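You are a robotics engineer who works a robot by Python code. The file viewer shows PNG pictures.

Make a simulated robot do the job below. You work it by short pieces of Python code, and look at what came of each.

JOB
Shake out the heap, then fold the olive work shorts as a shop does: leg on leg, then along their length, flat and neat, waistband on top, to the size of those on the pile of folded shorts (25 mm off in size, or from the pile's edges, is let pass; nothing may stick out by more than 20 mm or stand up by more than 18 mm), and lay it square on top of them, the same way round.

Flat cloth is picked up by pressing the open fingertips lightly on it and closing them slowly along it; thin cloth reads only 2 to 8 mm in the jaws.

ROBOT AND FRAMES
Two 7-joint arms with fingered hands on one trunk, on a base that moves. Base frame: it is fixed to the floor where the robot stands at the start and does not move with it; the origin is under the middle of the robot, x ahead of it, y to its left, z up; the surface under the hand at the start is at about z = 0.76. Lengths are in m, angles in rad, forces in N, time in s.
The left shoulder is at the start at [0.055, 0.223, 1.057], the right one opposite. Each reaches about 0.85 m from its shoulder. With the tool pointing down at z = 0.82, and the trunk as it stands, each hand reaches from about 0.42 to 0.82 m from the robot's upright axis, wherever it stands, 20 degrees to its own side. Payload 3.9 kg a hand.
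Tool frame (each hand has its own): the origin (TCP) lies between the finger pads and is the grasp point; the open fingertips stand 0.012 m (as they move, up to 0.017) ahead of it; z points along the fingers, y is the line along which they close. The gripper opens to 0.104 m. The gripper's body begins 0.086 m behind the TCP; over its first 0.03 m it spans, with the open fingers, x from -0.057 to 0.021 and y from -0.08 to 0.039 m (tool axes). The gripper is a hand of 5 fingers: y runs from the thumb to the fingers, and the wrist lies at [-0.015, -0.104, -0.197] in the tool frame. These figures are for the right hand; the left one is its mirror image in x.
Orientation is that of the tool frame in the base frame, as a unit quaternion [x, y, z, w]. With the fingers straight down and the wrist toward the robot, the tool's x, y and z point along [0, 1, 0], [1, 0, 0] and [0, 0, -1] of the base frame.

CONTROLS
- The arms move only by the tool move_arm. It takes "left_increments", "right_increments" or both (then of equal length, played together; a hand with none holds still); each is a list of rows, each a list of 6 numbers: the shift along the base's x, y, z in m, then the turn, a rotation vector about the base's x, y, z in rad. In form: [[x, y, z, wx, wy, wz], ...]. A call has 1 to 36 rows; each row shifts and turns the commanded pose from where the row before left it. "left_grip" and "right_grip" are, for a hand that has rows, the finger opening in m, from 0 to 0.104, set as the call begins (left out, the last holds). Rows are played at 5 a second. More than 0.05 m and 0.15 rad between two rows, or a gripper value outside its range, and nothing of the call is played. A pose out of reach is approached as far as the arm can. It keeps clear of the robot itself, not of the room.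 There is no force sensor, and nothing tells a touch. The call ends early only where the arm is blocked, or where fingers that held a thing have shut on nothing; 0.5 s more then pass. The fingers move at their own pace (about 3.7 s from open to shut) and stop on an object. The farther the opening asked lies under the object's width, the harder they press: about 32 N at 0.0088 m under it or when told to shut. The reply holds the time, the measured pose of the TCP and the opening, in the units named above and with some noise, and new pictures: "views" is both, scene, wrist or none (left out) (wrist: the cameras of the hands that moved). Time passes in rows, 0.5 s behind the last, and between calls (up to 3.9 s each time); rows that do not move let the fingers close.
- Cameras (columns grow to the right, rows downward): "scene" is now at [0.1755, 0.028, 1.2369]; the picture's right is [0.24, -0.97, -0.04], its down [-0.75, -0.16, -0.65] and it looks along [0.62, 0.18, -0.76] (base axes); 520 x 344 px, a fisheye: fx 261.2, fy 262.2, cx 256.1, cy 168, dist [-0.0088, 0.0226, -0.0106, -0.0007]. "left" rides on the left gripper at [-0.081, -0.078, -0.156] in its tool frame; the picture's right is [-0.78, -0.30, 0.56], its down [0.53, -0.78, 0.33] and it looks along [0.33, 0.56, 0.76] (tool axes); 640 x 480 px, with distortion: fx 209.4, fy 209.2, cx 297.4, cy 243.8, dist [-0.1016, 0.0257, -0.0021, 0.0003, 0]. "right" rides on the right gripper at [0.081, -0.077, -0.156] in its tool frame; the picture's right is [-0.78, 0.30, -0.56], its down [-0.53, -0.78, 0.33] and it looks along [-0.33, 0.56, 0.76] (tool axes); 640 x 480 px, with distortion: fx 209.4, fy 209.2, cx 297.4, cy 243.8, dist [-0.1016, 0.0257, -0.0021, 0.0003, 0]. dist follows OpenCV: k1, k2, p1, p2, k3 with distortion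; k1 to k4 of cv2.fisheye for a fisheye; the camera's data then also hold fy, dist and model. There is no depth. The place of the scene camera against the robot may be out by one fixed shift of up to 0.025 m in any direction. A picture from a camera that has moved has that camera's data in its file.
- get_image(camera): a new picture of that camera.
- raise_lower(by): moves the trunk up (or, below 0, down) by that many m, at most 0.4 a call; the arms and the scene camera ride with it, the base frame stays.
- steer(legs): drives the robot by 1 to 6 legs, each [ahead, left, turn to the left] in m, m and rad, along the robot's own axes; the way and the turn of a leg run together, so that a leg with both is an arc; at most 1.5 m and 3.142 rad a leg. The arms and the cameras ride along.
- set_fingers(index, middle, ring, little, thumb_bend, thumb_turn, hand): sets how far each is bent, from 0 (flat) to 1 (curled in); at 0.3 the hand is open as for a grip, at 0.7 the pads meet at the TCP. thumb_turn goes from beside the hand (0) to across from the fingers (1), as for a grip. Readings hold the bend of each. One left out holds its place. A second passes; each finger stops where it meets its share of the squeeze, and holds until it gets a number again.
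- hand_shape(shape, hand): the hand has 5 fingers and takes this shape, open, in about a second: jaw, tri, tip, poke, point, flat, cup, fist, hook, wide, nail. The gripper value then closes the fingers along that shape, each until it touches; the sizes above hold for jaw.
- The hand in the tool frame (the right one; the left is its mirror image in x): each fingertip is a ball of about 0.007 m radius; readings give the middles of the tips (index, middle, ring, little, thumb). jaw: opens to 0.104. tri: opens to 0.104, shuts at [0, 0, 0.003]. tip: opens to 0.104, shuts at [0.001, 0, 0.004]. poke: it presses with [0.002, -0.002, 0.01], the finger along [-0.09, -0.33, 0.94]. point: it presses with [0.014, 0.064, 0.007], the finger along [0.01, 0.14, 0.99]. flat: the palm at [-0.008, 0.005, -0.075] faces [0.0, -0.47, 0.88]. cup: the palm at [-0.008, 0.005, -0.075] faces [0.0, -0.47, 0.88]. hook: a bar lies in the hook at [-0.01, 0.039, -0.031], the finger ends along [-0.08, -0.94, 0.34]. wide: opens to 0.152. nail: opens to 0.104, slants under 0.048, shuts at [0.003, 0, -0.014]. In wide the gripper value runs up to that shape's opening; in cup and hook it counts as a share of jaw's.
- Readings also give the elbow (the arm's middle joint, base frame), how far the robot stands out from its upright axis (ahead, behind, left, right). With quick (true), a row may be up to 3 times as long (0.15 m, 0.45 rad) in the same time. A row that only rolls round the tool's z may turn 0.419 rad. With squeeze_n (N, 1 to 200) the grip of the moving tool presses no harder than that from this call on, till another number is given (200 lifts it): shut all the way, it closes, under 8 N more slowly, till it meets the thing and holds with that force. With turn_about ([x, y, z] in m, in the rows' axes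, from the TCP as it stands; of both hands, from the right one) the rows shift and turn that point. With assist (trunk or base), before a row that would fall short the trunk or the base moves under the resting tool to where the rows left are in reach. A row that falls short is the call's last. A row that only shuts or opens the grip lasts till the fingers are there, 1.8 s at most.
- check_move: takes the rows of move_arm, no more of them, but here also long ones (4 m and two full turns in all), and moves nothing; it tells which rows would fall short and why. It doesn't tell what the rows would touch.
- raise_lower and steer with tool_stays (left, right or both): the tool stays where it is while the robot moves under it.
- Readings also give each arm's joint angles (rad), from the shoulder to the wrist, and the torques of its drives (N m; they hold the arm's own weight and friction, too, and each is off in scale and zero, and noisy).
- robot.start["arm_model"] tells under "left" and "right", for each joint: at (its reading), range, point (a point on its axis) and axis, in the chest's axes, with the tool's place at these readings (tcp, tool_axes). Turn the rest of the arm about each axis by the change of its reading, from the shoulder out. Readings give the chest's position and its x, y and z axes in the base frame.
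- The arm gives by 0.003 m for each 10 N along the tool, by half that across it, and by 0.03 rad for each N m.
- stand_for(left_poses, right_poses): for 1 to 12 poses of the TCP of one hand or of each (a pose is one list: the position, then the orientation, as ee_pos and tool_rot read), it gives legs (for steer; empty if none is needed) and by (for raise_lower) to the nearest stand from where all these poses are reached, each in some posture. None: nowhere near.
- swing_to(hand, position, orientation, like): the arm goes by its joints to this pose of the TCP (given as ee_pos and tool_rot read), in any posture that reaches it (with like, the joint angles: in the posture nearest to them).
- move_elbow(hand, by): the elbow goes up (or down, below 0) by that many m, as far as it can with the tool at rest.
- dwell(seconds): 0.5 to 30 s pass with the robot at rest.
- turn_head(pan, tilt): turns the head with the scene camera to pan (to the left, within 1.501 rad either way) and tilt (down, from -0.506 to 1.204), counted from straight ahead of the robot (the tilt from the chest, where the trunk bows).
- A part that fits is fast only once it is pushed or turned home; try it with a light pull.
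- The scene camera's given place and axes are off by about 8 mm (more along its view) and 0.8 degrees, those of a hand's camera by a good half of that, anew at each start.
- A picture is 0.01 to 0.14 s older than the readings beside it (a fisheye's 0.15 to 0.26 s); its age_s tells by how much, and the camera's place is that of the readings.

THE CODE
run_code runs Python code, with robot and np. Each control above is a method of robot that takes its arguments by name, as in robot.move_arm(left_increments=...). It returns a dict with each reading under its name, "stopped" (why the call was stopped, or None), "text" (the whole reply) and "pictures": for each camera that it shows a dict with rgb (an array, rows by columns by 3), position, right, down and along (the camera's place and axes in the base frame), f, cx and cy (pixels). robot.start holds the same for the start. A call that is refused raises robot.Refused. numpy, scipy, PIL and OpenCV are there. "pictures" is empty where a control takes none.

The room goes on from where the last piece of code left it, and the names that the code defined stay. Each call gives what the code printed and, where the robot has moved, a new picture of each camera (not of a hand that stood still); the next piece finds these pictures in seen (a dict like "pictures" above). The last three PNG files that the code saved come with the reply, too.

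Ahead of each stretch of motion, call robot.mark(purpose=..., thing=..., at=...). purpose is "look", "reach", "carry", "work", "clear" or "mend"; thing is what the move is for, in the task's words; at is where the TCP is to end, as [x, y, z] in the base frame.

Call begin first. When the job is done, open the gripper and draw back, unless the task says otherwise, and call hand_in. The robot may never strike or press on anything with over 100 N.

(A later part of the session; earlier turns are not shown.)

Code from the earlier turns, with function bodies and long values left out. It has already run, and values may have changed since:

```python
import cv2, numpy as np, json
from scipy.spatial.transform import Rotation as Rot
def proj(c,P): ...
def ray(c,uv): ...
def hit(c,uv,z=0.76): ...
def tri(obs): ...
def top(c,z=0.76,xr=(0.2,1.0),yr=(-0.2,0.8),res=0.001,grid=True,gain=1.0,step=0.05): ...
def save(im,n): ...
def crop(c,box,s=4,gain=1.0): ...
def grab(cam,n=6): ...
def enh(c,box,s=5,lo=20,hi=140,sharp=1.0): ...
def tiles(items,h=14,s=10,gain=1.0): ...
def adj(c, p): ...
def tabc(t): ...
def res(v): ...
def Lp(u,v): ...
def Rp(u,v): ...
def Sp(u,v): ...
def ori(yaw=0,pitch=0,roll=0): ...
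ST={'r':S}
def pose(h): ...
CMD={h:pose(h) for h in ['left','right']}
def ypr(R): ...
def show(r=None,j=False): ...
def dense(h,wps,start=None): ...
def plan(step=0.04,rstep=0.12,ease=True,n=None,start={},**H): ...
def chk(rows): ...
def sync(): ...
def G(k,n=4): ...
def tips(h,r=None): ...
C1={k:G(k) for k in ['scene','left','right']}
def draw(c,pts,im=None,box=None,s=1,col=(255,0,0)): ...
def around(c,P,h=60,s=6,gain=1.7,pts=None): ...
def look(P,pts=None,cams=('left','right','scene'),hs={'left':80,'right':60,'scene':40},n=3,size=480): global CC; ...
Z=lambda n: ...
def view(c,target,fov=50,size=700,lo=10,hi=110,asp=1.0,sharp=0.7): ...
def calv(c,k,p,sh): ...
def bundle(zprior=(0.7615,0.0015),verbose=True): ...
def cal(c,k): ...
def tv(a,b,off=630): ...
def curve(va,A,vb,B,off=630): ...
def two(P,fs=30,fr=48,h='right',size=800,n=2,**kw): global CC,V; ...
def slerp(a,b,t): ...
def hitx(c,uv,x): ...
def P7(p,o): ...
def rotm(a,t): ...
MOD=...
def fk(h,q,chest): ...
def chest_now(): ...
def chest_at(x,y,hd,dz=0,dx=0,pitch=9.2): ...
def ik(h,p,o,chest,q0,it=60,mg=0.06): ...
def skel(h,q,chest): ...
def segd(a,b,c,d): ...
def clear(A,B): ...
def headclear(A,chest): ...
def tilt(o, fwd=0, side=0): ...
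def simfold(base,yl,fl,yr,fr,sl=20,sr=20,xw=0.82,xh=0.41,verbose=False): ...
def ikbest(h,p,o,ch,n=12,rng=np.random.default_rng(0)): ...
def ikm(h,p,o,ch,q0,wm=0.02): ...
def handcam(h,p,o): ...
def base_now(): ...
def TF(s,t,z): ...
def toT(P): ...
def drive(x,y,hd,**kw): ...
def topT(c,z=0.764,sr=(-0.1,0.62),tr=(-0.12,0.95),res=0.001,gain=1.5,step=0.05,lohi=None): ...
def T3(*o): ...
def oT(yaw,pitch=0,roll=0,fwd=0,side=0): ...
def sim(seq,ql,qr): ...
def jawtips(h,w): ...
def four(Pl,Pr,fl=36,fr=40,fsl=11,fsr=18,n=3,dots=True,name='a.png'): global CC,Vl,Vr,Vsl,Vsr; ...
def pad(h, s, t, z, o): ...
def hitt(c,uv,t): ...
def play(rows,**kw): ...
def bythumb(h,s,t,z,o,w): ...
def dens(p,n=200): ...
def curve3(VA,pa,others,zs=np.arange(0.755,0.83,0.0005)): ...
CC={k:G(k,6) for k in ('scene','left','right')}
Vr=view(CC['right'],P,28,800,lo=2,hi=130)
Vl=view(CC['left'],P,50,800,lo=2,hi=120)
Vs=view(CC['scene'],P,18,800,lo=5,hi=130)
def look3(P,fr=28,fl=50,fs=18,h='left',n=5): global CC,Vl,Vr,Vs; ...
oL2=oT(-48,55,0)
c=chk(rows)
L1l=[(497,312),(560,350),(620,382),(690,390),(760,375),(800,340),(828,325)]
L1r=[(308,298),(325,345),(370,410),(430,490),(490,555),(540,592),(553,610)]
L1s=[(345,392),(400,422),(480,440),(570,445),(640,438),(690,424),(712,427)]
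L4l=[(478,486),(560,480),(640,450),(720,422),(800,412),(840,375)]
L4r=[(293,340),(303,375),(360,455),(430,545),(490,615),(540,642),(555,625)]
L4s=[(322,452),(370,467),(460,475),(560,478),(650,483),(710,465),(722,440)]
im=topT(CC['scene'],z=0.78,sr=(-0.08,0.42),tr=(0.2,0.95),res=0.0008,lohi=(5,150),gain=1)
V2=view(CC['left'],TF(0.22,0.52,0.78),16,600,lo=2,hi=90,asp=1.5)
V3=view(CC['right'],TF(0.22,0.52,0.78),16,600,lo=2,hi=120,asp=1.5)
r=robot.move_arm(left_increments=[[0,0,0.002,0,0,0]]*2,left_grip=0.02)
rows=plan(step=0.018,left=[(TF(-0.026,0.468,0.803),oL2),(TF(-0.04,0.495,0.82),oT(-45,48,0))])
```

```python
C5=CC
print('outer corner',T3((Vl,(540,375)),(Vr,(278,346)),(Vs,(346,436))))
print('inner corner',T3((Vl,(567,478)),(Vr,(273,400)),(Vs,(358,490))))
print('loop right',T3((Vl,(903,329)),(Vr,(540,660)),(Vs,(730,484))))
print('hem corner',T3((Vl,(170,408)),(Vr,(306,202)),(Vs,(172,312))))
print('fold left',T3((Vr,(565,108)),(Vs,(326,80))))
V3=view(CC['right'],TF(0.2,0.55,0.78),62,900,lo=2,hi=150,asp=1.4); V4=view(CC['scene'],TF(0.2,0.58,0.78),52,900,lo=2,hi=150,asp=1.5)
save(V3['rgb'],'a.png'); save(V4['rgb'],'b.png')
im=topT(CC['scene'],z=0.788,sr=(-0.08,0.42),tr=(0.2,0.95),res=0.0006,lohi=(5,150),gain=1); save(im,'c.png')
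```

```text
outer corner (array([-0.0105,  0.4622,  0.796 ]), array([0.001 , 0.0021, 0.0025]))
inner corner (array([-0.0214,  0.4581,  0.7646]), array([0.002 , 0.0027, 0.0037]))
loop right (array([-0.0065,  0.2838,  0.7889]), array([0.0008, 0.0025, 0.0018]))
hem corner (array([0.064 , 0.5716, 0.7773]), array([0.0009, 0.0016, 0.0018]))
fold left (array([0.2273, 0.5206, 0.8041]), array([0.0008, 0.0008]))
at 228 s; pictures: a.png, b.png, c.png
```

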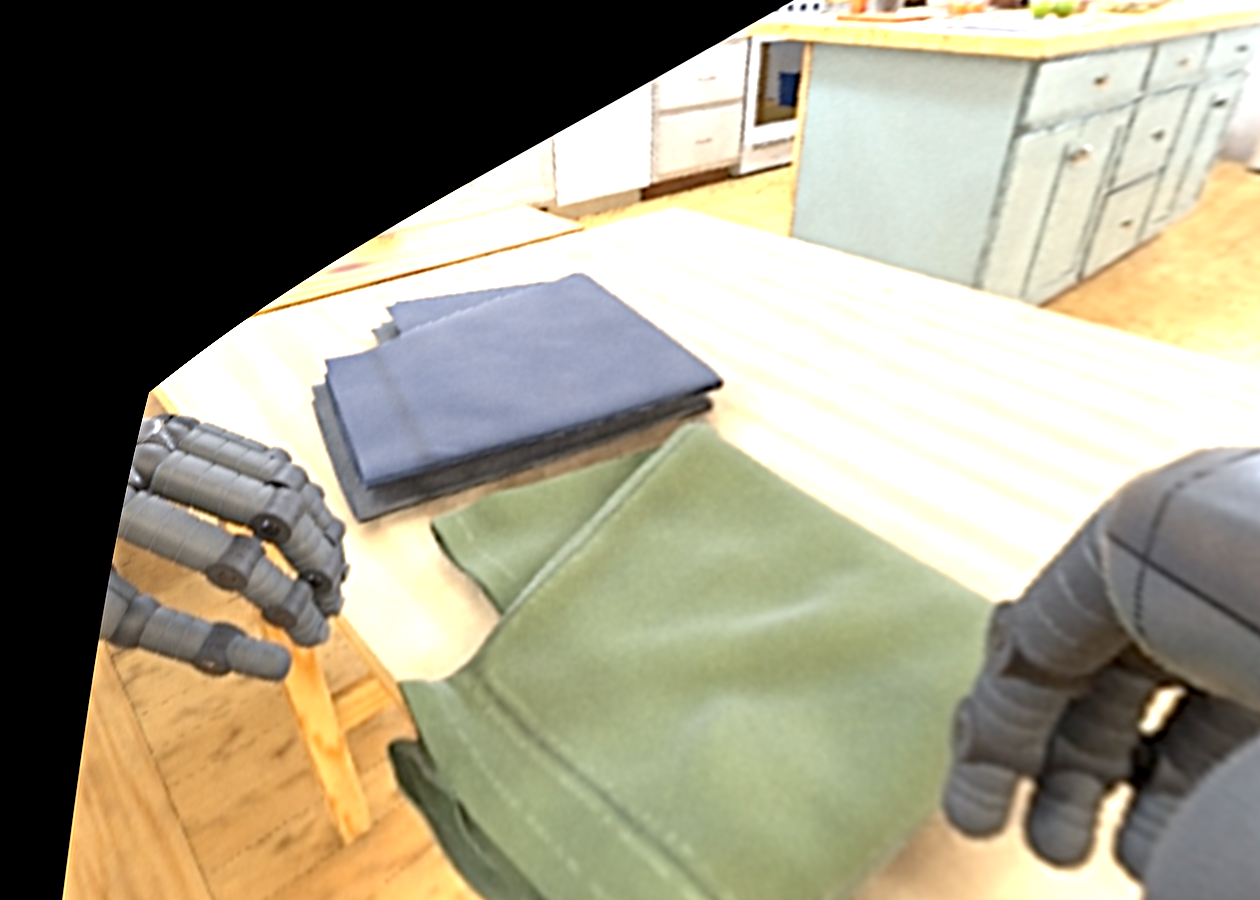

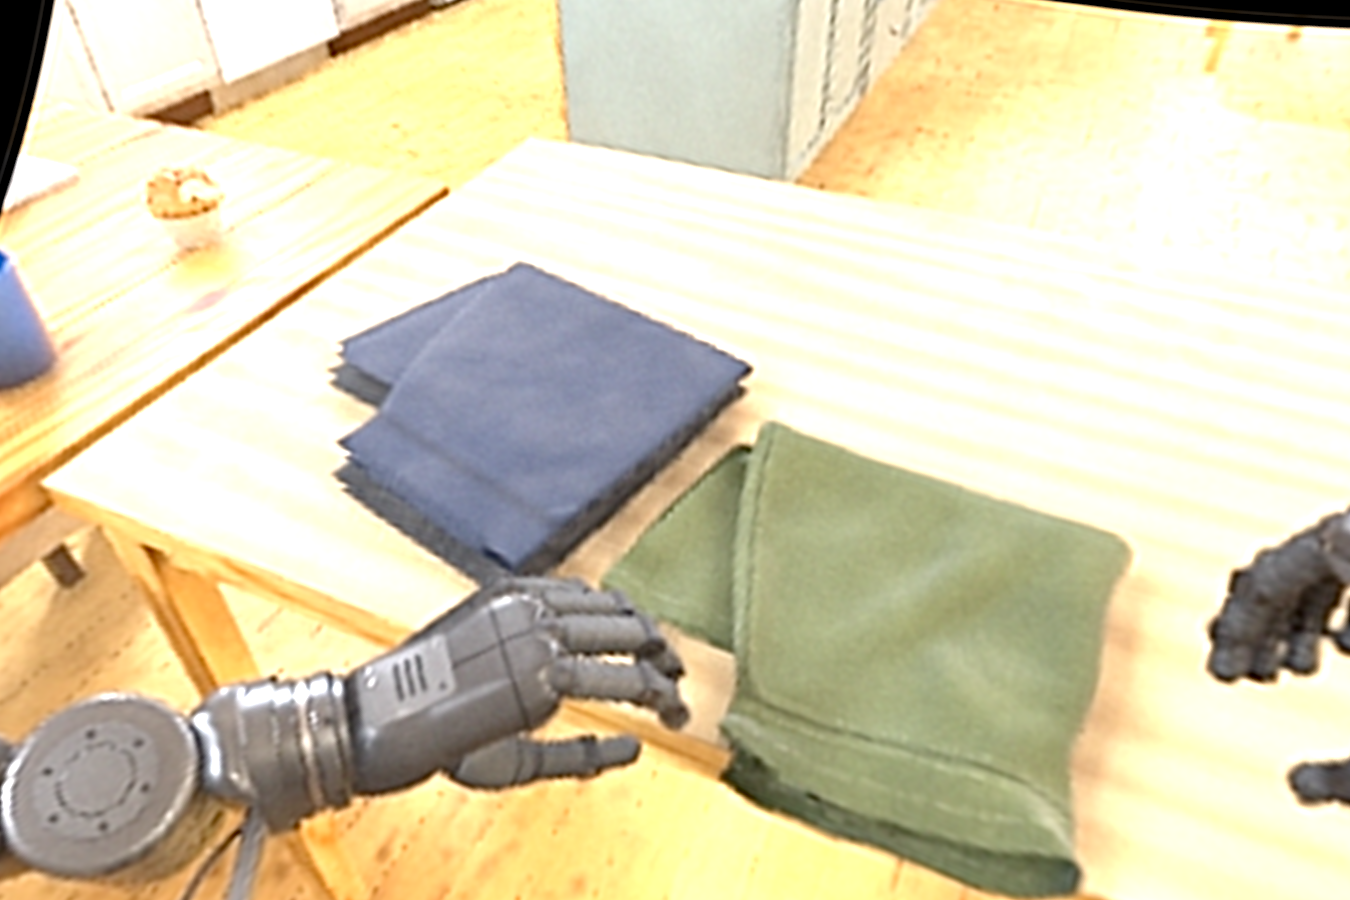

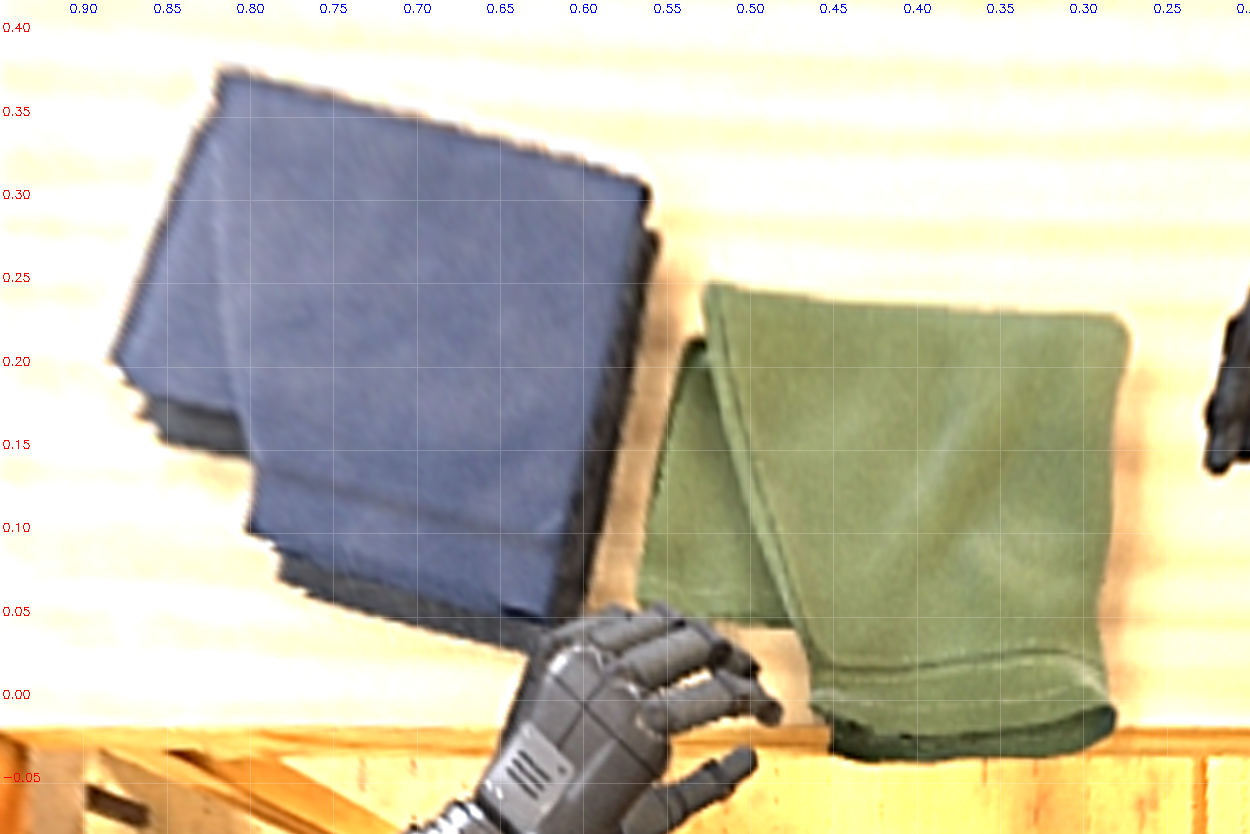

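```python
print(ST['r']['text'])
im=topT(CC['scene'],z=0.7615,sr=(-0.55,0.8),tr=(0.3,1.7),res=0.0015,lohi=(5,220),gain=1,step=0.1); save(im,'a.png')
```

```text
time: 227.7
left_ee_pos: [0.3185, 0.3745, 0.8181]
left_tool_rot: [0.853, 0.327, 0.142, 0.38]
left_gripper_width: 0.0195
left_shape: jaw
left_bend: [0.62, 0.62, 0.63, 0.62, 0.63, 1.0]
left_fingertips: [[-0.0055, 0.0168, 0.0043], [0.0109, 0.0172, 0.0042], [0.0279, 0.0176, 0.0001], [0.0425, 0.0201, -0.0122], [-0.0005, -0.018, 0.0024]]
left_joint angles: [0.182, 1.236, -0.7, 2.365, -1.103, -0.23, 1.988]
left_joint torques: [4.16, 12.62, 6.35, 3.6, -0.26, -0.33, 0.03]
left_elbow: [0.028, 0.796, 0.94]
right_ee_pos: [0.3632, 0.1156, 0.8983]
right_tool_rot: [0.523, 0.848, 0.076, -0.043]
right_gripper_width: 0.0355
right_shape: jaw
right_bend: [0.56, 0.56, 0.57, 0.57, 0.56, 1.0]
right_fingertips: [[0.0062, 0.0254, 0.0036], [-0.0115, 0.0246, 0.0045], [-0.027, 0.0258, 0.0004], [-0.0437, 0.0273, -0.0115], [-0.0007, -0.0261, 0.0037]]
right_joint angles: [1.56, 1.028, -1.295, 2.21, 1.23, -1.066, 0.75]
right_joint torques: [13.51, 1.3, 8.0, -0.55, -0.36, 0.78, -0.05]
right_elbow: [0.121, -0.235, 1.035]
left joints allow a turn about the tool's z of: [0.175, -0.524]
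trunk travel left (down, up): [-0.182, 0.209]
robot x, y, heading: [-0.084, 0.2738, -0.066]
stands out: [0.52, 0.42, 0.6, 0.56]
chest position: [-0.0665, 0.2732, 1.0654]
chest axes: [[0.9855, -0.0688, -0.1552], [0.0696, 0.9976, -0.0002], [0.1548, -0.0106, 0.9879]]
head pan, tilt: [-0.002, 0.721]
at 228 s; pictures: a.png
```

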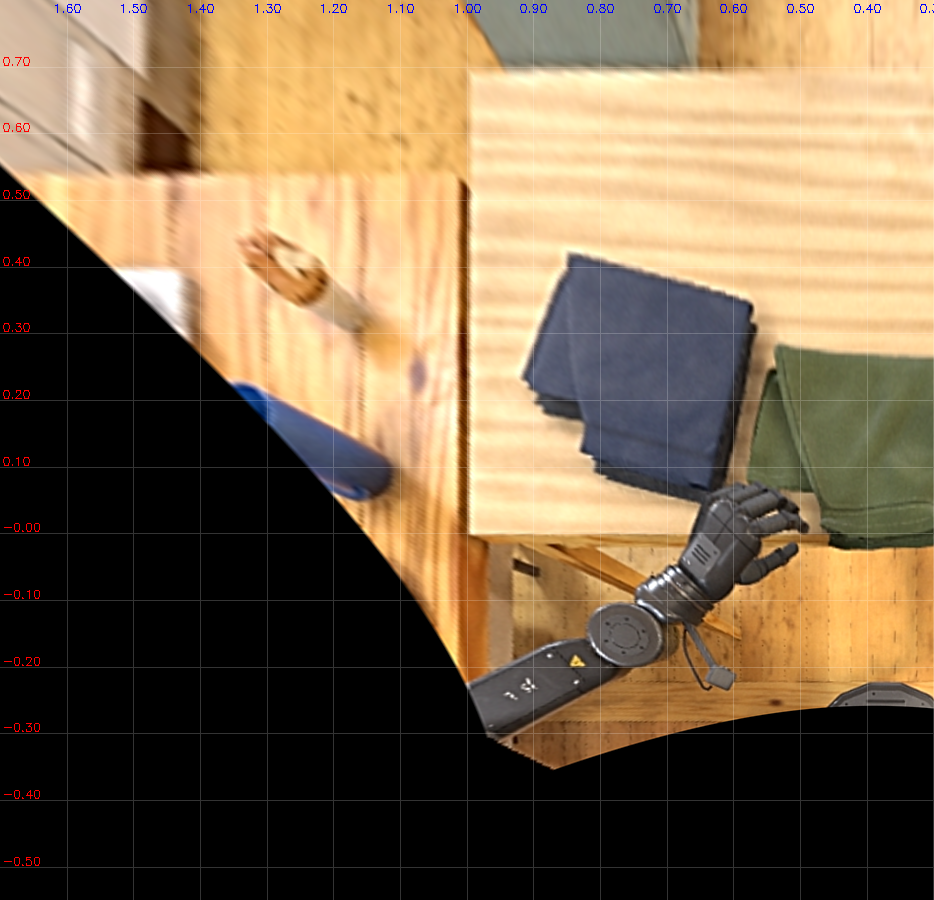

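```python
ims=[]
for nm in ['P0','A0','C0','C1','A1','C2','C3','C4','C5','P1','P2','P3','KI','LP']:
    d=globals()[nm]
    try:
        for k,c in (d.items() if 'rgb' not in d else [('x',d)]):
            if isinstance(c,dict) and 'rgb' in c and 'position' in c:
                uv=proj(c,TF(-0.2,1.2,0.8)[None])[0]; a=TF(-0.2,1.2,0.8)-c['position']; ca=a@c['along']/np.linalg.norm(a)
                print(nm,k,np.round(c['position'],2),uv.round(0),round(ca,2))
    except Exception as e: print(nm,e)
save(CC['right']['rgb'],'a.png')
```

```text
P0 scene [0.18 0.03 1.24] [-25. 195.] 0.47
P0 right [ 0.41 -0.01  1.14] [-10000. -10000.] -0.19
P0 left [0.38 0.22 1.24] [159. 513.] 0.53
A0 scene [0.18 0.03 1.24] [-25. 195.] 0.47
A0 left [0.38 0.22 1.24] [159. 513.] 0.53
A0 right [ 0.41 -0.01  1.14] [-10000. -10000.] -0.19
C0 scene [0.17 0.03 1.22] [-26. 190.] 0.47
C0 left [0.38 0.22 1.24] [158. 514.] 0.53
C0 right [ 0.41 -0.01  1.14] [-10000. -10000.] -0.21
C1 scene [0.17 0.04 1.22] [-25. 190.] 0.47
C1 left [0.48 0.06 0.99] [ 88. 314.] 0.65
C1 right [ 0.41 -0.01  1.14] [-10000. -10000.] -0.2
A1 scene [0.18 0.03 1.24] [-26. 195.] 0.47
A1 left [0.49 0.06 0.99] [ 86. 316.] 0.65
A1 right [ 0.41 -0.01  1.14] [-10000. -10000.] -0.19
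C2 scene [0.23 0.16 1.22] [-61. 283.] 0.27
C2 left [0.73 0.23 1.03] [-10000. -10000.] -0.07
C2 right [ 0.68 -0.01  1.02] [-10000. -10000.] -0.46
C3 scene [0.27 0.33 1.22] [-33. 392.] 0.13
C3 left [0.67 0.36 1.01] [-10000. -10000.] -0.55
C3 right [0.39 0.02 1.07] [ -28. -208.] 0.4
C4 scene [0.09 0.27 1.22] [-39. 249.] 0.39
C4 left [0.28 0.37 1.06] [-10000. -10000.] 0.05
C4 right [0.26 0.12 1.05] [-10000. -10000.] 0.22
C5 scene [0.09 0.27 1.22] [-39. 249.] 0.39
C5 left [0.15 0.45 0.87] [-10000. -10000.] -0.4
C5 right [0.26 0.12 1.05] [-10000. -10000.] 0.22
P1 scene [0.27 0.26 1.22] [-53. 315.] 0.25
P1 right [ 0.6  -0.05  0.84] [213.  -3.] 0.59
P2 scene [0.27 0.26 1.22] [-53. 316.] 0.25
P2 right [ 0.59 -0.05  0.88] [200.  -9.] 0.57
P3 scene [0.27 0.26 1.22] [-53. 316.] 0.24
P3 right [ 0.64 -0.06  0.88] [199.  -2.] 0.58
LP x [0.42 0.16 1.44] [173. 522.] 0.53
at 228 s; pictures: a.png
```

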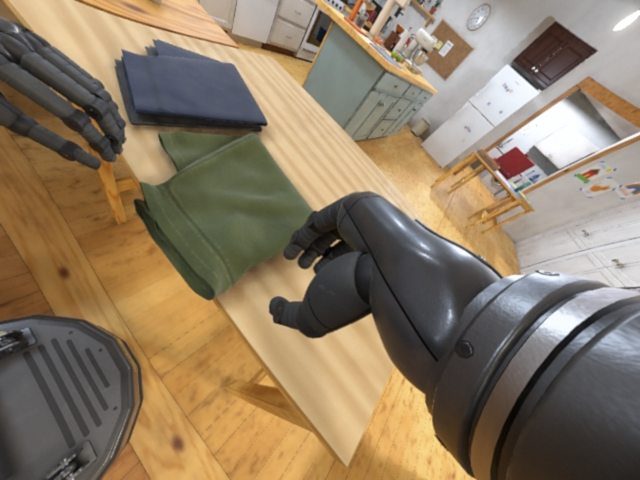

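```python
V5=view(C1['left'],TF(0.0,1.25,0.8),60,800,lo=5,hi=220,asp=1.5); save(V5['rgb'],'a.png')
save(topT(C1['left'],z=0.7615,sr=(-0.8,0.8),tr=(0.4,1.9),res=0.002,lohi=(5,220),gain=1,step=0.1),'b.png')
```

```text
at 228 s; pictures: a.png, b.png
```

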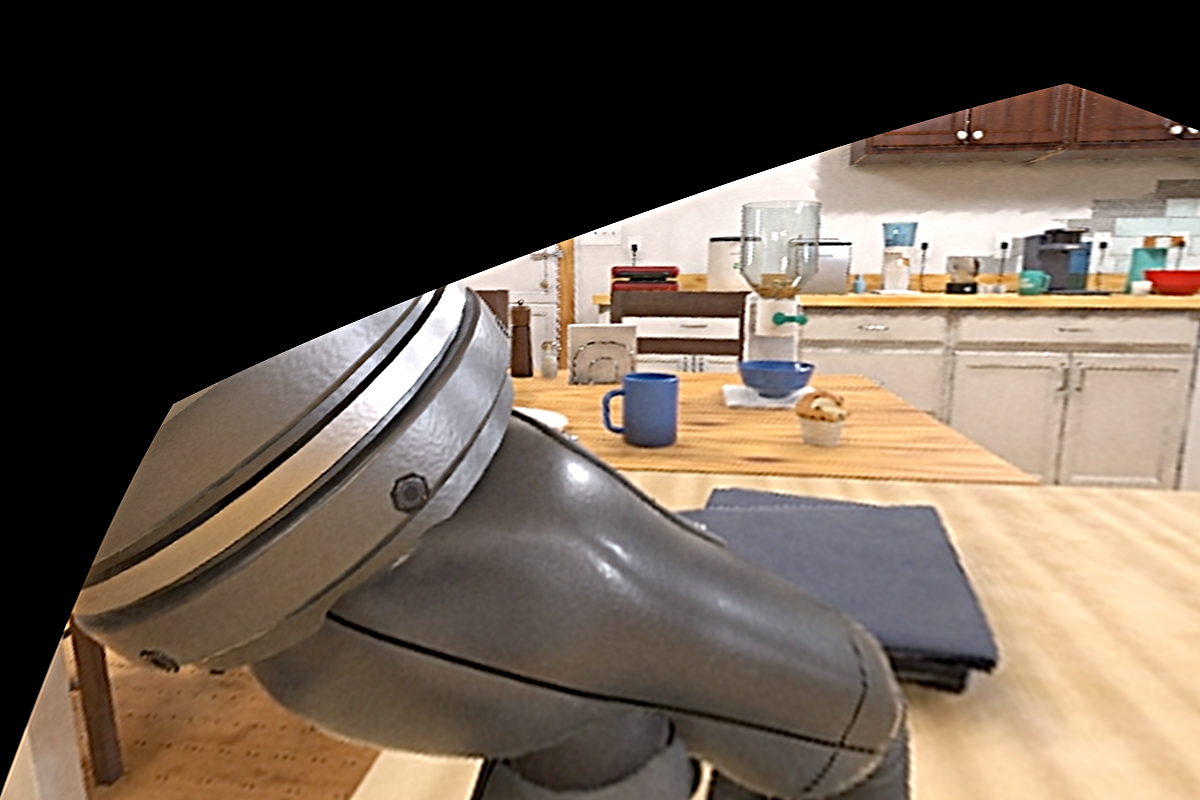

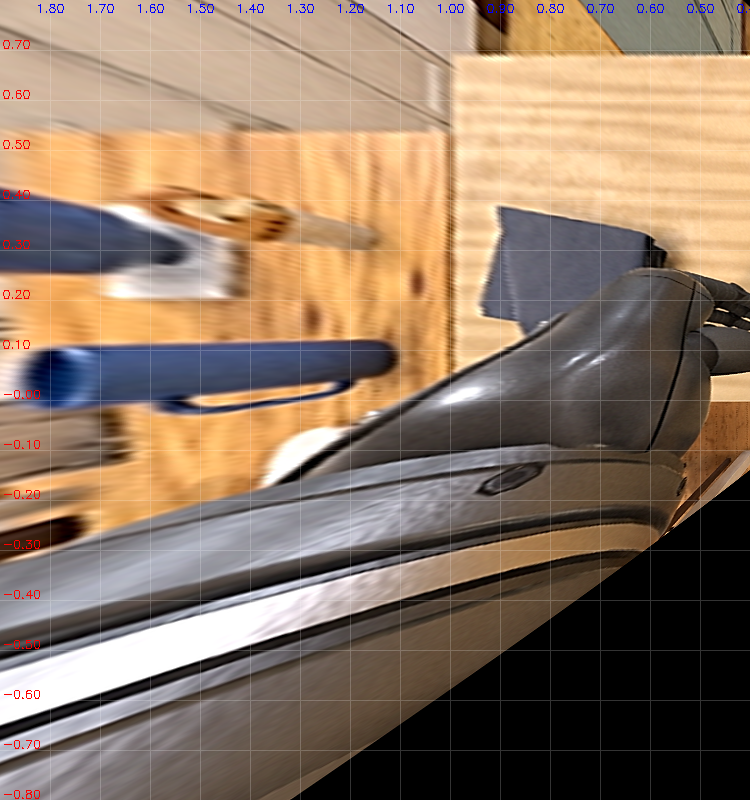

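```python
robot.mark(purpose='look',thing='side table beside the pile',at=list(map(float,CMD['left'][0])))
r=robot.turn_head(pan=1.0,tilt=0.6); ST['r']=r
cs=G('scene',3)
V5=view(cs,TF(-0.25,1.15,0.8),80,800,lo=5,hi=220,asp=1.5); save(V5['rgb'],'a.png')
save(topT(cs,z=0.7615,sr=(-0.9,0.7),tr=(0.4,1.9),res=0.002,lohi=(5,220),gain=1,step=0.1),'b.png')
```

```text
at 229 s; pictures: scene, a.png, b.png
```

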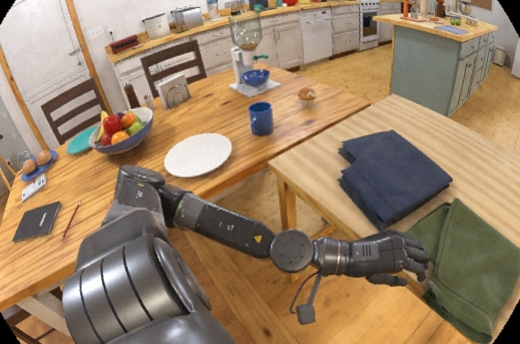

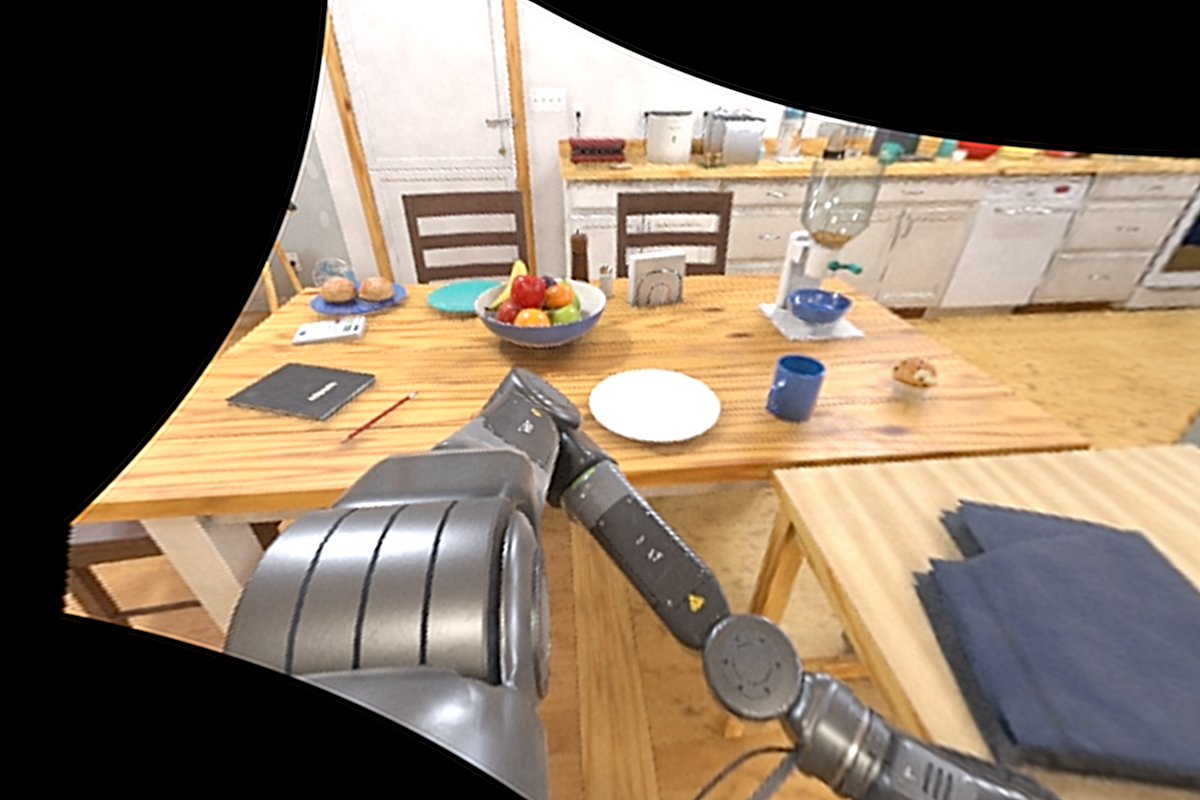

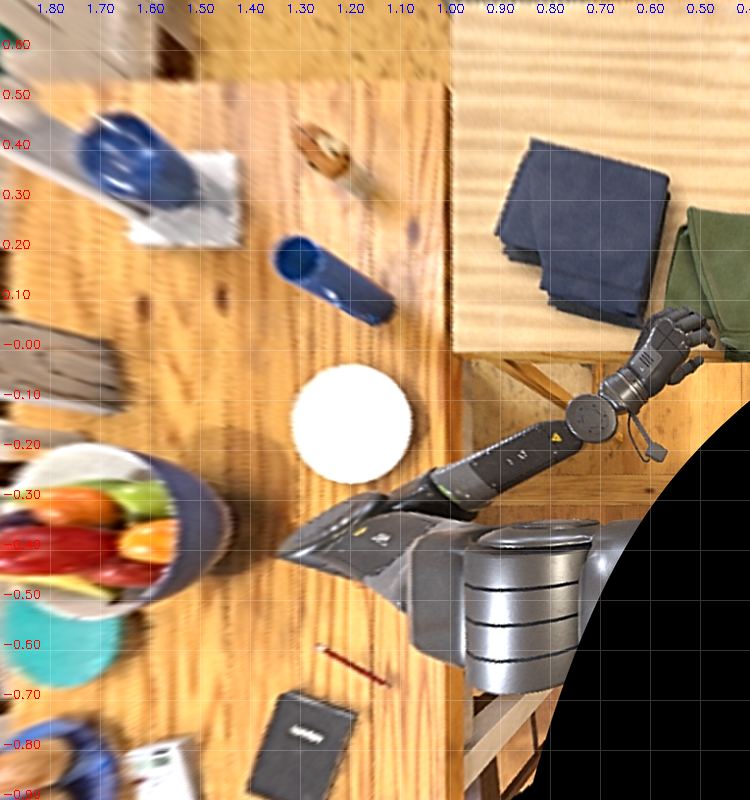

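```python
PA=np.radians(-10.3); PO=np.array([0.312,0.557])   # pile far-right corner (squared)
def PF(u,v,z):  # u toward far (0 at far edge), v to the left (0 at right edge)
    return TF(PO[0]+u*np.cos(PA)-v*np.sin(PA),PO[1]+u*np.sin(PA)+v*np.cos(PA),z)
def oG(h,dyaw=0,pitch=-2,toe=12,roll=8):
    sg=1 if h=='right' else -1
    return Rot.from_euler('z',dyaw,degrees=True)*oT(sg*toe,0,sg*roll,fwd=pitch)
def pickpair(s,z,p=-2,**k): return (TF(s,0.485,z),oG('left',0,p,**k)),(TF(s,0.315,z),oG('right',0,p,**k))
def laypair(u,z,p=-2,**k): return (PF(u,0.212,z),oG('left',-10.3,p,**k)),(PF(u,0.042,z),oG('right',-10.3,p,**k))
ql0=np.array([1.929,1.033,-1.717,2.239,1.213,-0.904,0.939]); qr0=np.array(ST['r']['right_joint angles'])
for B in [(-0.03,0.45,-10),(-0.06,0.42,-4),(-0.04,0.40,0)]:
    print(B)
    seq=[(B,*pickpair(0.215,0.82)),(B,*pickpair(0.205,0.775)),(B,*pickpair(0.12,0.88,5)),(B,*pickpair(0.03,1.0,15)),(B,*laypair(-0.28,1.0,15)),(B,*laypair(-0.19,0.94,8)),(B,*laypair(-0.11,0.87,2)),(B,*laypair(-0.035,0.80,-2))]
    ql,qr=sim(seq,ql0,qr0); print(ql.round(2),qr.round(2))
print(MOD['left']['rg'].round(2))
```

```text
(-0.03, 0.45, -10)
(-0.03, 0.45, -10) L 0.000 0.77 R 0.000 0.99 clr 0.038 head 0.283 0.337 elbz 1.04 1.0
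(-0.03, 0.45, -10) L 0.000 0.78 R 0.000 1.03 clr 0.038 head 0.282 0.337 elbz 1.0 0.98
(-0.03, 0.45, -10) L 0.000 0.55 R 0.000 0.52 clr 0.038 head 0.187 0.280 elbz 1.07 1.02
(-0.03, 0.45, -10) L 0.000 0.27 R 0.000 0.16 clr 0.038 head 0.035 0.154 elbz 1.21 1.06
(-0.03, 0.45, -10) L 0.000 0.27 R 0.000 0.38 clr 0.038 head 0.234 0.048 elbz 1.06 1.21
(-0.03, 0.45, -10) L 0.000 0.57 R 0.000 0.43 clr 0.038 head 0.310 0.146 elbz 1.07 1.14
(-0.03, 0.45, -10) L 0.000 0.94 R 0.000 0.40 clr 0.038 head 0.364 0.221 elbz 1.05 1.07
(-0.03, 0.45, -10) L 0.000 1.05 R 0.000 0.24 clr 0.038 head 0.343 0.209 elbz 1.01 1.02
[ 1.54  0.79 -1.42  1.09  1.58 -0.91  0.03] [ 1.6  -0.16 -1.55  0.75  1.07 -1.    0.95]
(-0.06, 0.42, -4)
(-0.06, 0.42, -4) L 0.000 0.66 R 0.000 0.99 clr 0.038 head 0.279 0.342 elbz 1.04 1.0
(-0.06, 0.42, -4) L 0.000 0.67 R 0.000 1.03 clr 0.038 head 0.279 0.342 elbz 1.0 0.98
(-0.06, 0.42, -4) L 0.000 0.68 R 0.000 0.52 clr 0.038 head 0.212 0.293 elbz 1.06 1.02
(-0.06, 0.42, -4) L 0.000 0.35 R 0.000 0.16 clr 0.038 head 0.062 0.161 elbz 1.18 1.07
(-0.06, 0.42, -4) L 0.000 0.47 R 0.000 0.39 clr 0.038 head 0.266 0.075 elbz 1.07 1.2
(-0.06, 0.42, -4) L 0.000 0.81 R 0.000 0.45 clr 0.038 head 0.342 0.168 elbz 1.07 1.14
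(-0.06, 0.42, -4) L 0.000 1.06 R 0.000 0.42 clr 0.038 head 0.350 0.232 elbz 1.04 1.07
(-0.06, 0.42, -4) L 0.000 0.56 R 0.000 0.22 clr 0.038 head 0.310 0.205 elbz 1.01 1.02
[ 1.55  0.47 -1.31  0.6   1.65 -0.99 -0.31] [ 1.61 -0.18 -1.53  0.57  1.1  -0.97  0.89]
(-0.04, 0.4, 0)
(-0.04, 0.4, 0) L 0.000 0.64 R 0.000 0.87 clr 0.038 head 0.273 0.346 elbz 1.04 1.01
(-0.04, 0.4, 0) L 0.000 0.65 R 0.000 0.85 clr 0.038 head 0.273 0.344 elbz 1.0 0.99
(-0.04, 0.4, 0) L 0.000 0.63 R 0.000 0.38 clr 0.038 head 0.195 0.268 elbz 1.06 1.03
(-0.04, 0.4, 0) L 0.000 0.30 R 0.001 0.04 clr 0.038 head 0.045 0.139 elbz 1.18 1.07
(-0.04, 0.4, 0) L 0.000 0.48 R 0.000 0.39 clr 0.038 head 0.261 0.062 elbz 1.07 1.22
(-0.04, 0.4, 0) L 0.000 0.81 R 0.000 0.48 clr 0.038 head 0.333 0.157 elbz 1.07 1.15
(-0.04, 0.4, 0) L 0.000 1.05 R 0.000 0.49 clr 0.038 head 0.347 0.234 elbz 1.04 1.08
(-0.04, 0.4, 0) L 0.000 0.60 R 0.000 0.38 clr 0.038 head 0.306 0.234 elbz 1.01 1.02
[ 1.55  0.44 -1.31  0.63  1.65 -1.   -0.32] [ 1.62 -0.03 -1.57  0.85  1.03 -1.04  1.1 ]
[[-1.15  2.97]
 [-0.4   2.57]
 [-2.57  2.57]
 [ 0.03  2.51]
 [-2.86  2.86]
 [-2.01  2.01]
 [-3.    3.  ]]
at 229 s; pictures: none, as the robot has not moved
```

```python
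for B in [(-0.04,0.43,-7,0.0),(-0.04,0.43,-7,0.05),(-0.02,0.44,-7,0.06),(-0.02,0.47,-7,0.06)]:
    print(B)
    seq=[(B,*pickpair(0.205,0.775,-4)),(B,*pickpair(0.14,0.88,3)),(B,*pickpair(0.07,1.0,10)),(B,*laypair(-0.29,1.01,10)),(B,*laypair(-0.19,0.94,5)),(B,*laypair(-0.11,0.87,0)),(B,*laypair(-0.03,0.80,-6)),(B,*laypair(0.0,0.83,-8))]
    ql,qr=sim(seq,ql0,qr0); print(ql.round(2),qr.round(2))
```

```text
(-0.04, 0.43, -7, 0.0)
(-0.04, 0.43, -7, 0.0) L 0.000 0.74 R 0.000 1.03 clr 0.038 head 0.284 0.338 elbz 1.02 0.99
(-0.04, 0.43, -7, 0.0) L 0.000 0.68 R 0.000 0.60 clr 0.038 head 0.216 0.299 elbz 1.07 1.02
(-0.04, 0.43, -7, 0.0) L 0.000 0.45 R 0.000 0.33 clr 0.038 head 0.091 0.186 elbz 1.17 1.07
(-0.04, 0.43, -7, 0.0) L 0.000 0.40 R 0.000 0.38 clr 0.038 head 0.246 0.054 elbz 1.07 1.22
(-0.04, 0.43, -7, 0.0) L 0.000 0.71 R 0.000 0.43 clr 0.038 head 0.328 0.157 elbz 1.07 1.15
(-0.04, 0.43, -7, 0.0) L 0.000 1.03 R 0.000 0.40 clr 0.038 head 0.358 0.224 elbz 1.05 1.07
(-0.04, 0.43, -7, 0.0) L 0.000 0.73 R 0.001 0.16 clr 0.038 head 0.324 0.194 elbz 1.01 1.02
(-0.04, 0.43, -7, 0.0) L 0.002 0.22 R 0.014 0.04 clr 0.047 head 0.291 0.168 elbz 1.04 1.04
[ 1.65  0.33 -1.26  0.26  1.63 -1.16 -0.41] [ 1.68 -0.37 -1.47  0.18  1.33 -0.99  0.56]
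(-0.04, 0.43, -7, 0.05)
(-0.04, 0.43, -7, 0.05) L 0.000 0.72 R 0.000 1.09 clr 0.038 head 0.284 0.335 elbz 1.04 1.01
(-0.04, 0.43, -7, 0.05) L 0.000 0.69 R 0.000 0.61 clr 0.038 head 0.235 0.308 elbz 1.08 1.05
(-0.04, 0.43, -7, 0.05) L 0.000 0.40 R 0.000 0.28 clr 0.038 head 0.109 0.204 elbz 1.19 1.1
(-0.04, 0.43, -7, 0.05) L 0.000 0.34 R 0.000 0.36 clr 0.038 head 0.260 0.074 elbz 1.11 1.23
(-0.04, 0.43, -7, 0.05) L 0.000 0.69 R 0.000 0.43 clr 0.038 head 0.346 0.179 elbz 1.11 1.16
(-0.04, 0.43, -7, 0.05) L 0.000 1.10 R 0.000 0.39 clr 0.038 head 0.357 0.236 elbz 1.08 1.09
(-0.04, 0.43, -7, 0.05) L 0.000 0.66 R 0.001 0.11 clr 0.038 head 0.319 0.184 elbz 1.04 1.05
(-0.04, 0.43, -7, 0.05) L 0.004 0.18 R 0.018 0.04 clr 0.048 head 0.287 0.168 elbz 1.07 1.07
[ 1.58  0.3  -1.23  0.21  1.62 -1.09 -0.47] [ 1.59 -0.37 -1.44  0.18  1.25 -0.91  0.57]
(-0.02, 0.44, -7, 0.06)
(-0.02, 0.44, -7, 0.06) L 0.000 0.71 R 0.000 1.01 clr 0.038 head 0.278 0.339 elbz 1.04 1.02
(-0.02, 0.44, -7, 0.06) L 0.000 0.65 R 0.000 0.54 clr 0.038 head 0.216 0.297 elbz 1.08 1.06
(-0.02, 0.44, -7, 0.06) L 0.000 0.36 R 0.000 0.21 clr 0.038 head 0.096 0.201 elbz 1.2 1.1
(-0.02, 0.44, -7, 0.06) L 0.000 0.25 R 0.000 0.38 clr 0.038 head 0.244 0.063 elbz 1.12 1.24
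(-0.02, 0.44, -7, 0.06) L 0.000 0.59 R 0.000 0.47 clr 0.038 head 0.325 0.172 elbz 1.12 1.17
(-0.02, 0.44, -7, 0.06) L 0.000 0.99 R 0.000 0.45 clr 0.038 head 0.360 0.240 elbz 1.09 1.09
(-0.02, 0.44, -7, 0.06) L 0.000 0.84 R 0.000 0.26 clr 0.038 head 0.327 0.212 elbz 1.04 1.05
(-0.02, 0.44, -7, 0.06) L 0.000 0.52 R 0.003 0.10 clr 0.039 head 0.308 0.181 elbz 1.06 1.07
[ 1.52  0.45 -1.29  0.56  1.61 -1.05 -0.26] [ 1.57 -0.3  -1.47  0.29  1.24 -0.94  0.62]
(-0.02, 0.47, -7, 0.06)
(-0.02, 0.47, -7, 0.06) L 0.000 0.62 R 0.000 1.04 clr 0.038 head 0.268 0.344 elbz 1.04 1.02
(-0.02, 0.47, -7, 0.06) L 0.000 0.71 R 0.000 0.57 clr 0.038 head 0.219 0.311 elbz 1.08 1.06
(-0.02, 0.47, -7, 0.06) L 0.000 0.44 R 0.000 0.25 clr 0.038 head 0.097 0.219 elbz 1.2 1.1
(-0.02, 0.47, -7, 0.06) L 0.000 0.21 R 0.000 0.47 clr 0.038 head 0.225 0.058 elbz 1.13 1.24
(-0.02, 0.47, -7, 0.06) L 0.000 0.57 R 0.000 0.56 clr 0.038 head 0.313 0.177 elbz 1.12 1.17
(-0.02, 0.47, -7, 0.06) L 0.000 0.98 R 0.000 0.54 clr 0.038 head 0.356 0.250 elbz 1.08 1.1
(-0.02, 0.47, -7, 0.06) L 0.000 0.86 R 0.000 0.36 clr 0.038 head 0.322 0.230 elbz 1.04 1.04
(-0.02, 0.47, -7, 0.06) L 0.000 0.55 R 0.000 0.22 clr 0.038 head 0.303 0.205 elbz 1.06 1.07
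[ 1.52  0.42 -1.3   0.58  1.57 -1.04 -0.19] [ 1.56 -0.18 -1.47  0.45  1.21 -0.97  0.66]
at 229 s; pictures: none, as the robot has not moved
```

```python
NB=(-0.005,0.455,-7.0)
def pre_drive(p,o,NB=NB):
    b,a=base_now(); Rn=Rot.from_euler('z',NB[2],degrees=True); Rc=Rot.from_euler('z',a)
    loc=Rn.inv().apply(np.array(p)-np.array([NB[0],NB[1],0]))
    return np.array([b[0],b[1],0])+Rc.apply(loc),Rc*Rn.inv()*o
oP=oT(-18,0,0)
tl=pre_drive(TF(0.115,0.835,0.87),oP); tr_=pre_drive(TF(0.215,0.305,0.89),oG('right',0,0))
print(toT(tl[0]),toT(tr_[0]))
rows=plan(left=[(TF(-0.02,0.55,0.875),oT(-36,28,0)),tl],right=[(0.5*(CMD['right'][0]+tr_[0]),oT(20,2,8)),tr_])
print(len(rows['left'])); c=chk(rows)
```

```text
[0.0303 0.6762 0.87  ] [0.1599 0.1526 0.89  ]
10
every row is in reach
left fingertips at the last pose, as now bent (base frame): [[0.414, 0.54, 0.864], [0.419, 0.556, 0.864], [0.424, 0.572, 0.868], [0.432, 0.586, 0.88], [0.382, 0.556, 0.865]]
right fingertips at the last pose, as now bent (base frame): [[0.521, 0.032, 0.885], [0.524, 0.015, 0.882], [0.528, -0.001, 0.884], [0.533, -0.017, 0.894], [0.472, 0.016, 0.885]]
at 229 s; pictures: scene
```

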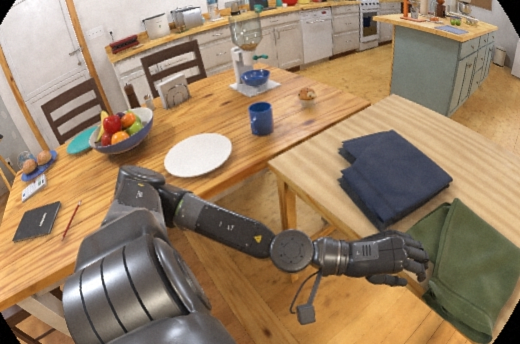

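```python
robot.mark(purpose='mend',thing='navy top piece of the pile, nudged earlier',at=list(map(float,TF(0.115,0.835,0.87))))
play(rows,left_grip=0.02,right_grip=0.06)
ST['r']=robot.turn_head(pan=0.1,tilt=0.75)
show(j=True)
if ST['r']['left_elbow'][2]>0.97:
    drive(*NB); show(j=True)
    CC={k:G(k,5) for k in ('scene','left','right')}
    save(topT(CC['scene'],z=0.788,sr=(-0.08,0.45),tr=(0.2,0.95),res=0.0006,lohi=(5,150),gain=1),'a.png')
```

```text
t 233.4 stopped None base [-0.084, 0.2739, -0.066] chest [-0.0653, 0.2734, 1.0653]
left [0.3997, 0.5507, 0.868] [-17.8  -0.2  -0.1] w 0.0195 err [ 1.9 -0.9 -2. ]
   q [1.26, 1.375, -1.033, 2.161, 1.208, -1.131, 0.576] tq [7.76, 7.23, 9.3, -0.05, -0.28, 0.77, 0.0] elb [0.086, 0.805, 1.033] bend [0.62, 0.62, 0.63, 0.62, 0.63, 1.0]
right [0.4982, 0.0204, 0.8877] [11.7 -0.6  7.8] w 0.0589 err [ 1.4 -1.  -2.3]
   q [1.593, 0.897, -1.309, 1.651, 1.311, -1.11, 0.539] tq [17.58, 1.55, 8.77, -0.36, -0.19, 0.8, -0.06] elb [0.158, -0.211, 1.036] bend [0.47, 0.47, 0.47, 0.47, 0.48, 1.0]
leg [ 0.062  0.188 -0.056] -> [-0.0062, 0.4501, -0.122] None [0.67, 0.42, 0.61, 0.54]
t 235.5 stopped None base [-0.0062, 0.4501, -0.122] chest [0.0146, 0.4516, 1.0653]
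left [0.4935, 0.7044, 0.8673] [-20.8  -0.2  -0.1] w 0.0195 err [ 1.9 -0.9 -2. ]
   q [1.26, 1.377, -1.033, 2.161, 1.208, -1.129, 0.574] tq [7.67, 7.19, 9.49, 0.4, -0.26, 0.85, -0.02] elb [0.193, 0.974, 1.033] bend [0.62, 0.62, 0.63, 0.62, 0.63, 1.0]
right [0.5641, 0.1697, 0.8876] [ 8.7 -0.6  7.8] w 0.0589 err [ 1.4 -1.  -2.3]
   q [1.593, 0.895, -1.309, 1.651, 1.311, -1.11, 0.539] tq [17.89, 1.94, 8.77, -0.13, -0.24, 0.72, -0.01] elb [0.212, -0.044, 1.036] bend [0.47, 0.47, 0.47, 0.47, 0.48, 1.0]
at 235 s; pictures: scene, right, left, a.png
```

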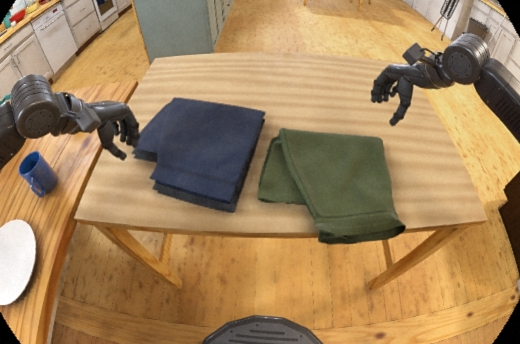

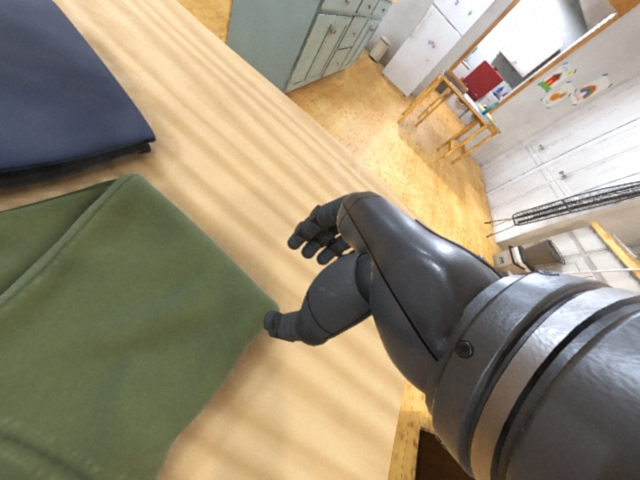

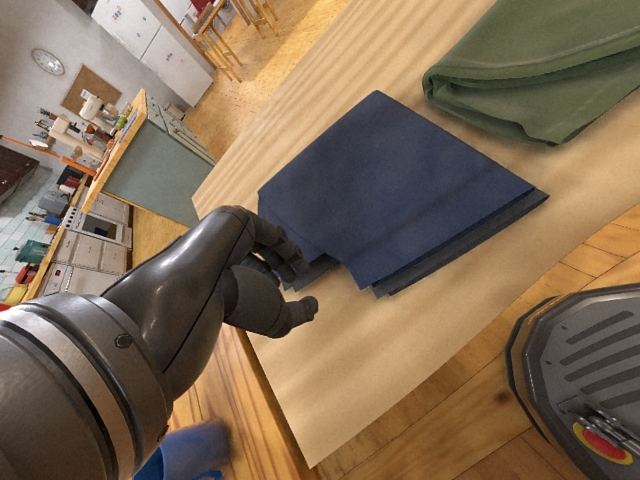

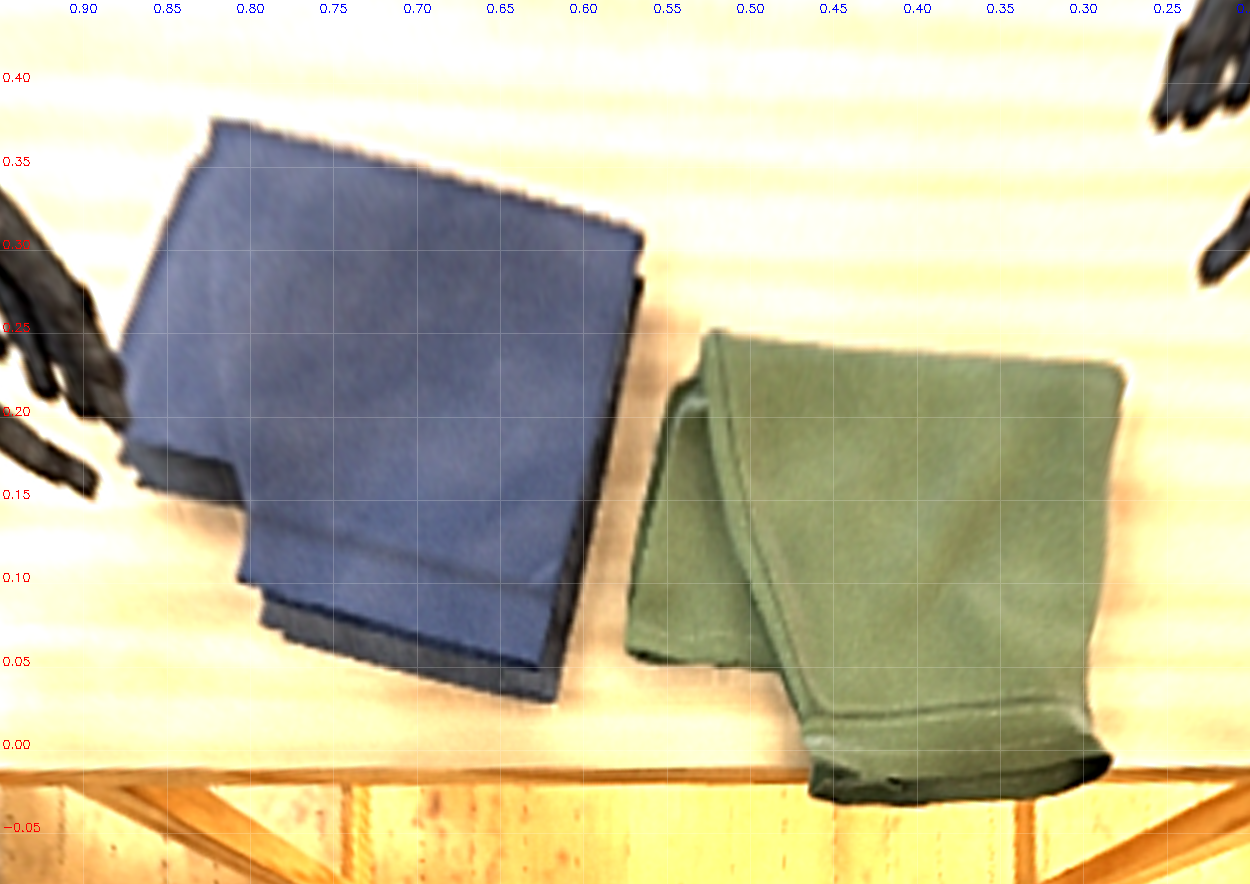

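```python
Vl=view(CC['left'],TF(0.17,0.74,0.78),62,900,lo=2,hi=130,asp=1.4); Vs=view(CC['scene'],TF(0.2,0.72,0.78),40,900,lo=2,hi=150,asp=1.3)
V2=view(CC['left'],TF(0.14,0.52,0.78),32,700,lo=2,hi=120,asp=1.8)
save(Vl['rgb'],'a.png'); save(Vs['rgb'],'b.png'); save(V2['rgb'],'c.png')
```

```text
at 235 s; pictures: a.png, b.png, c.png
```

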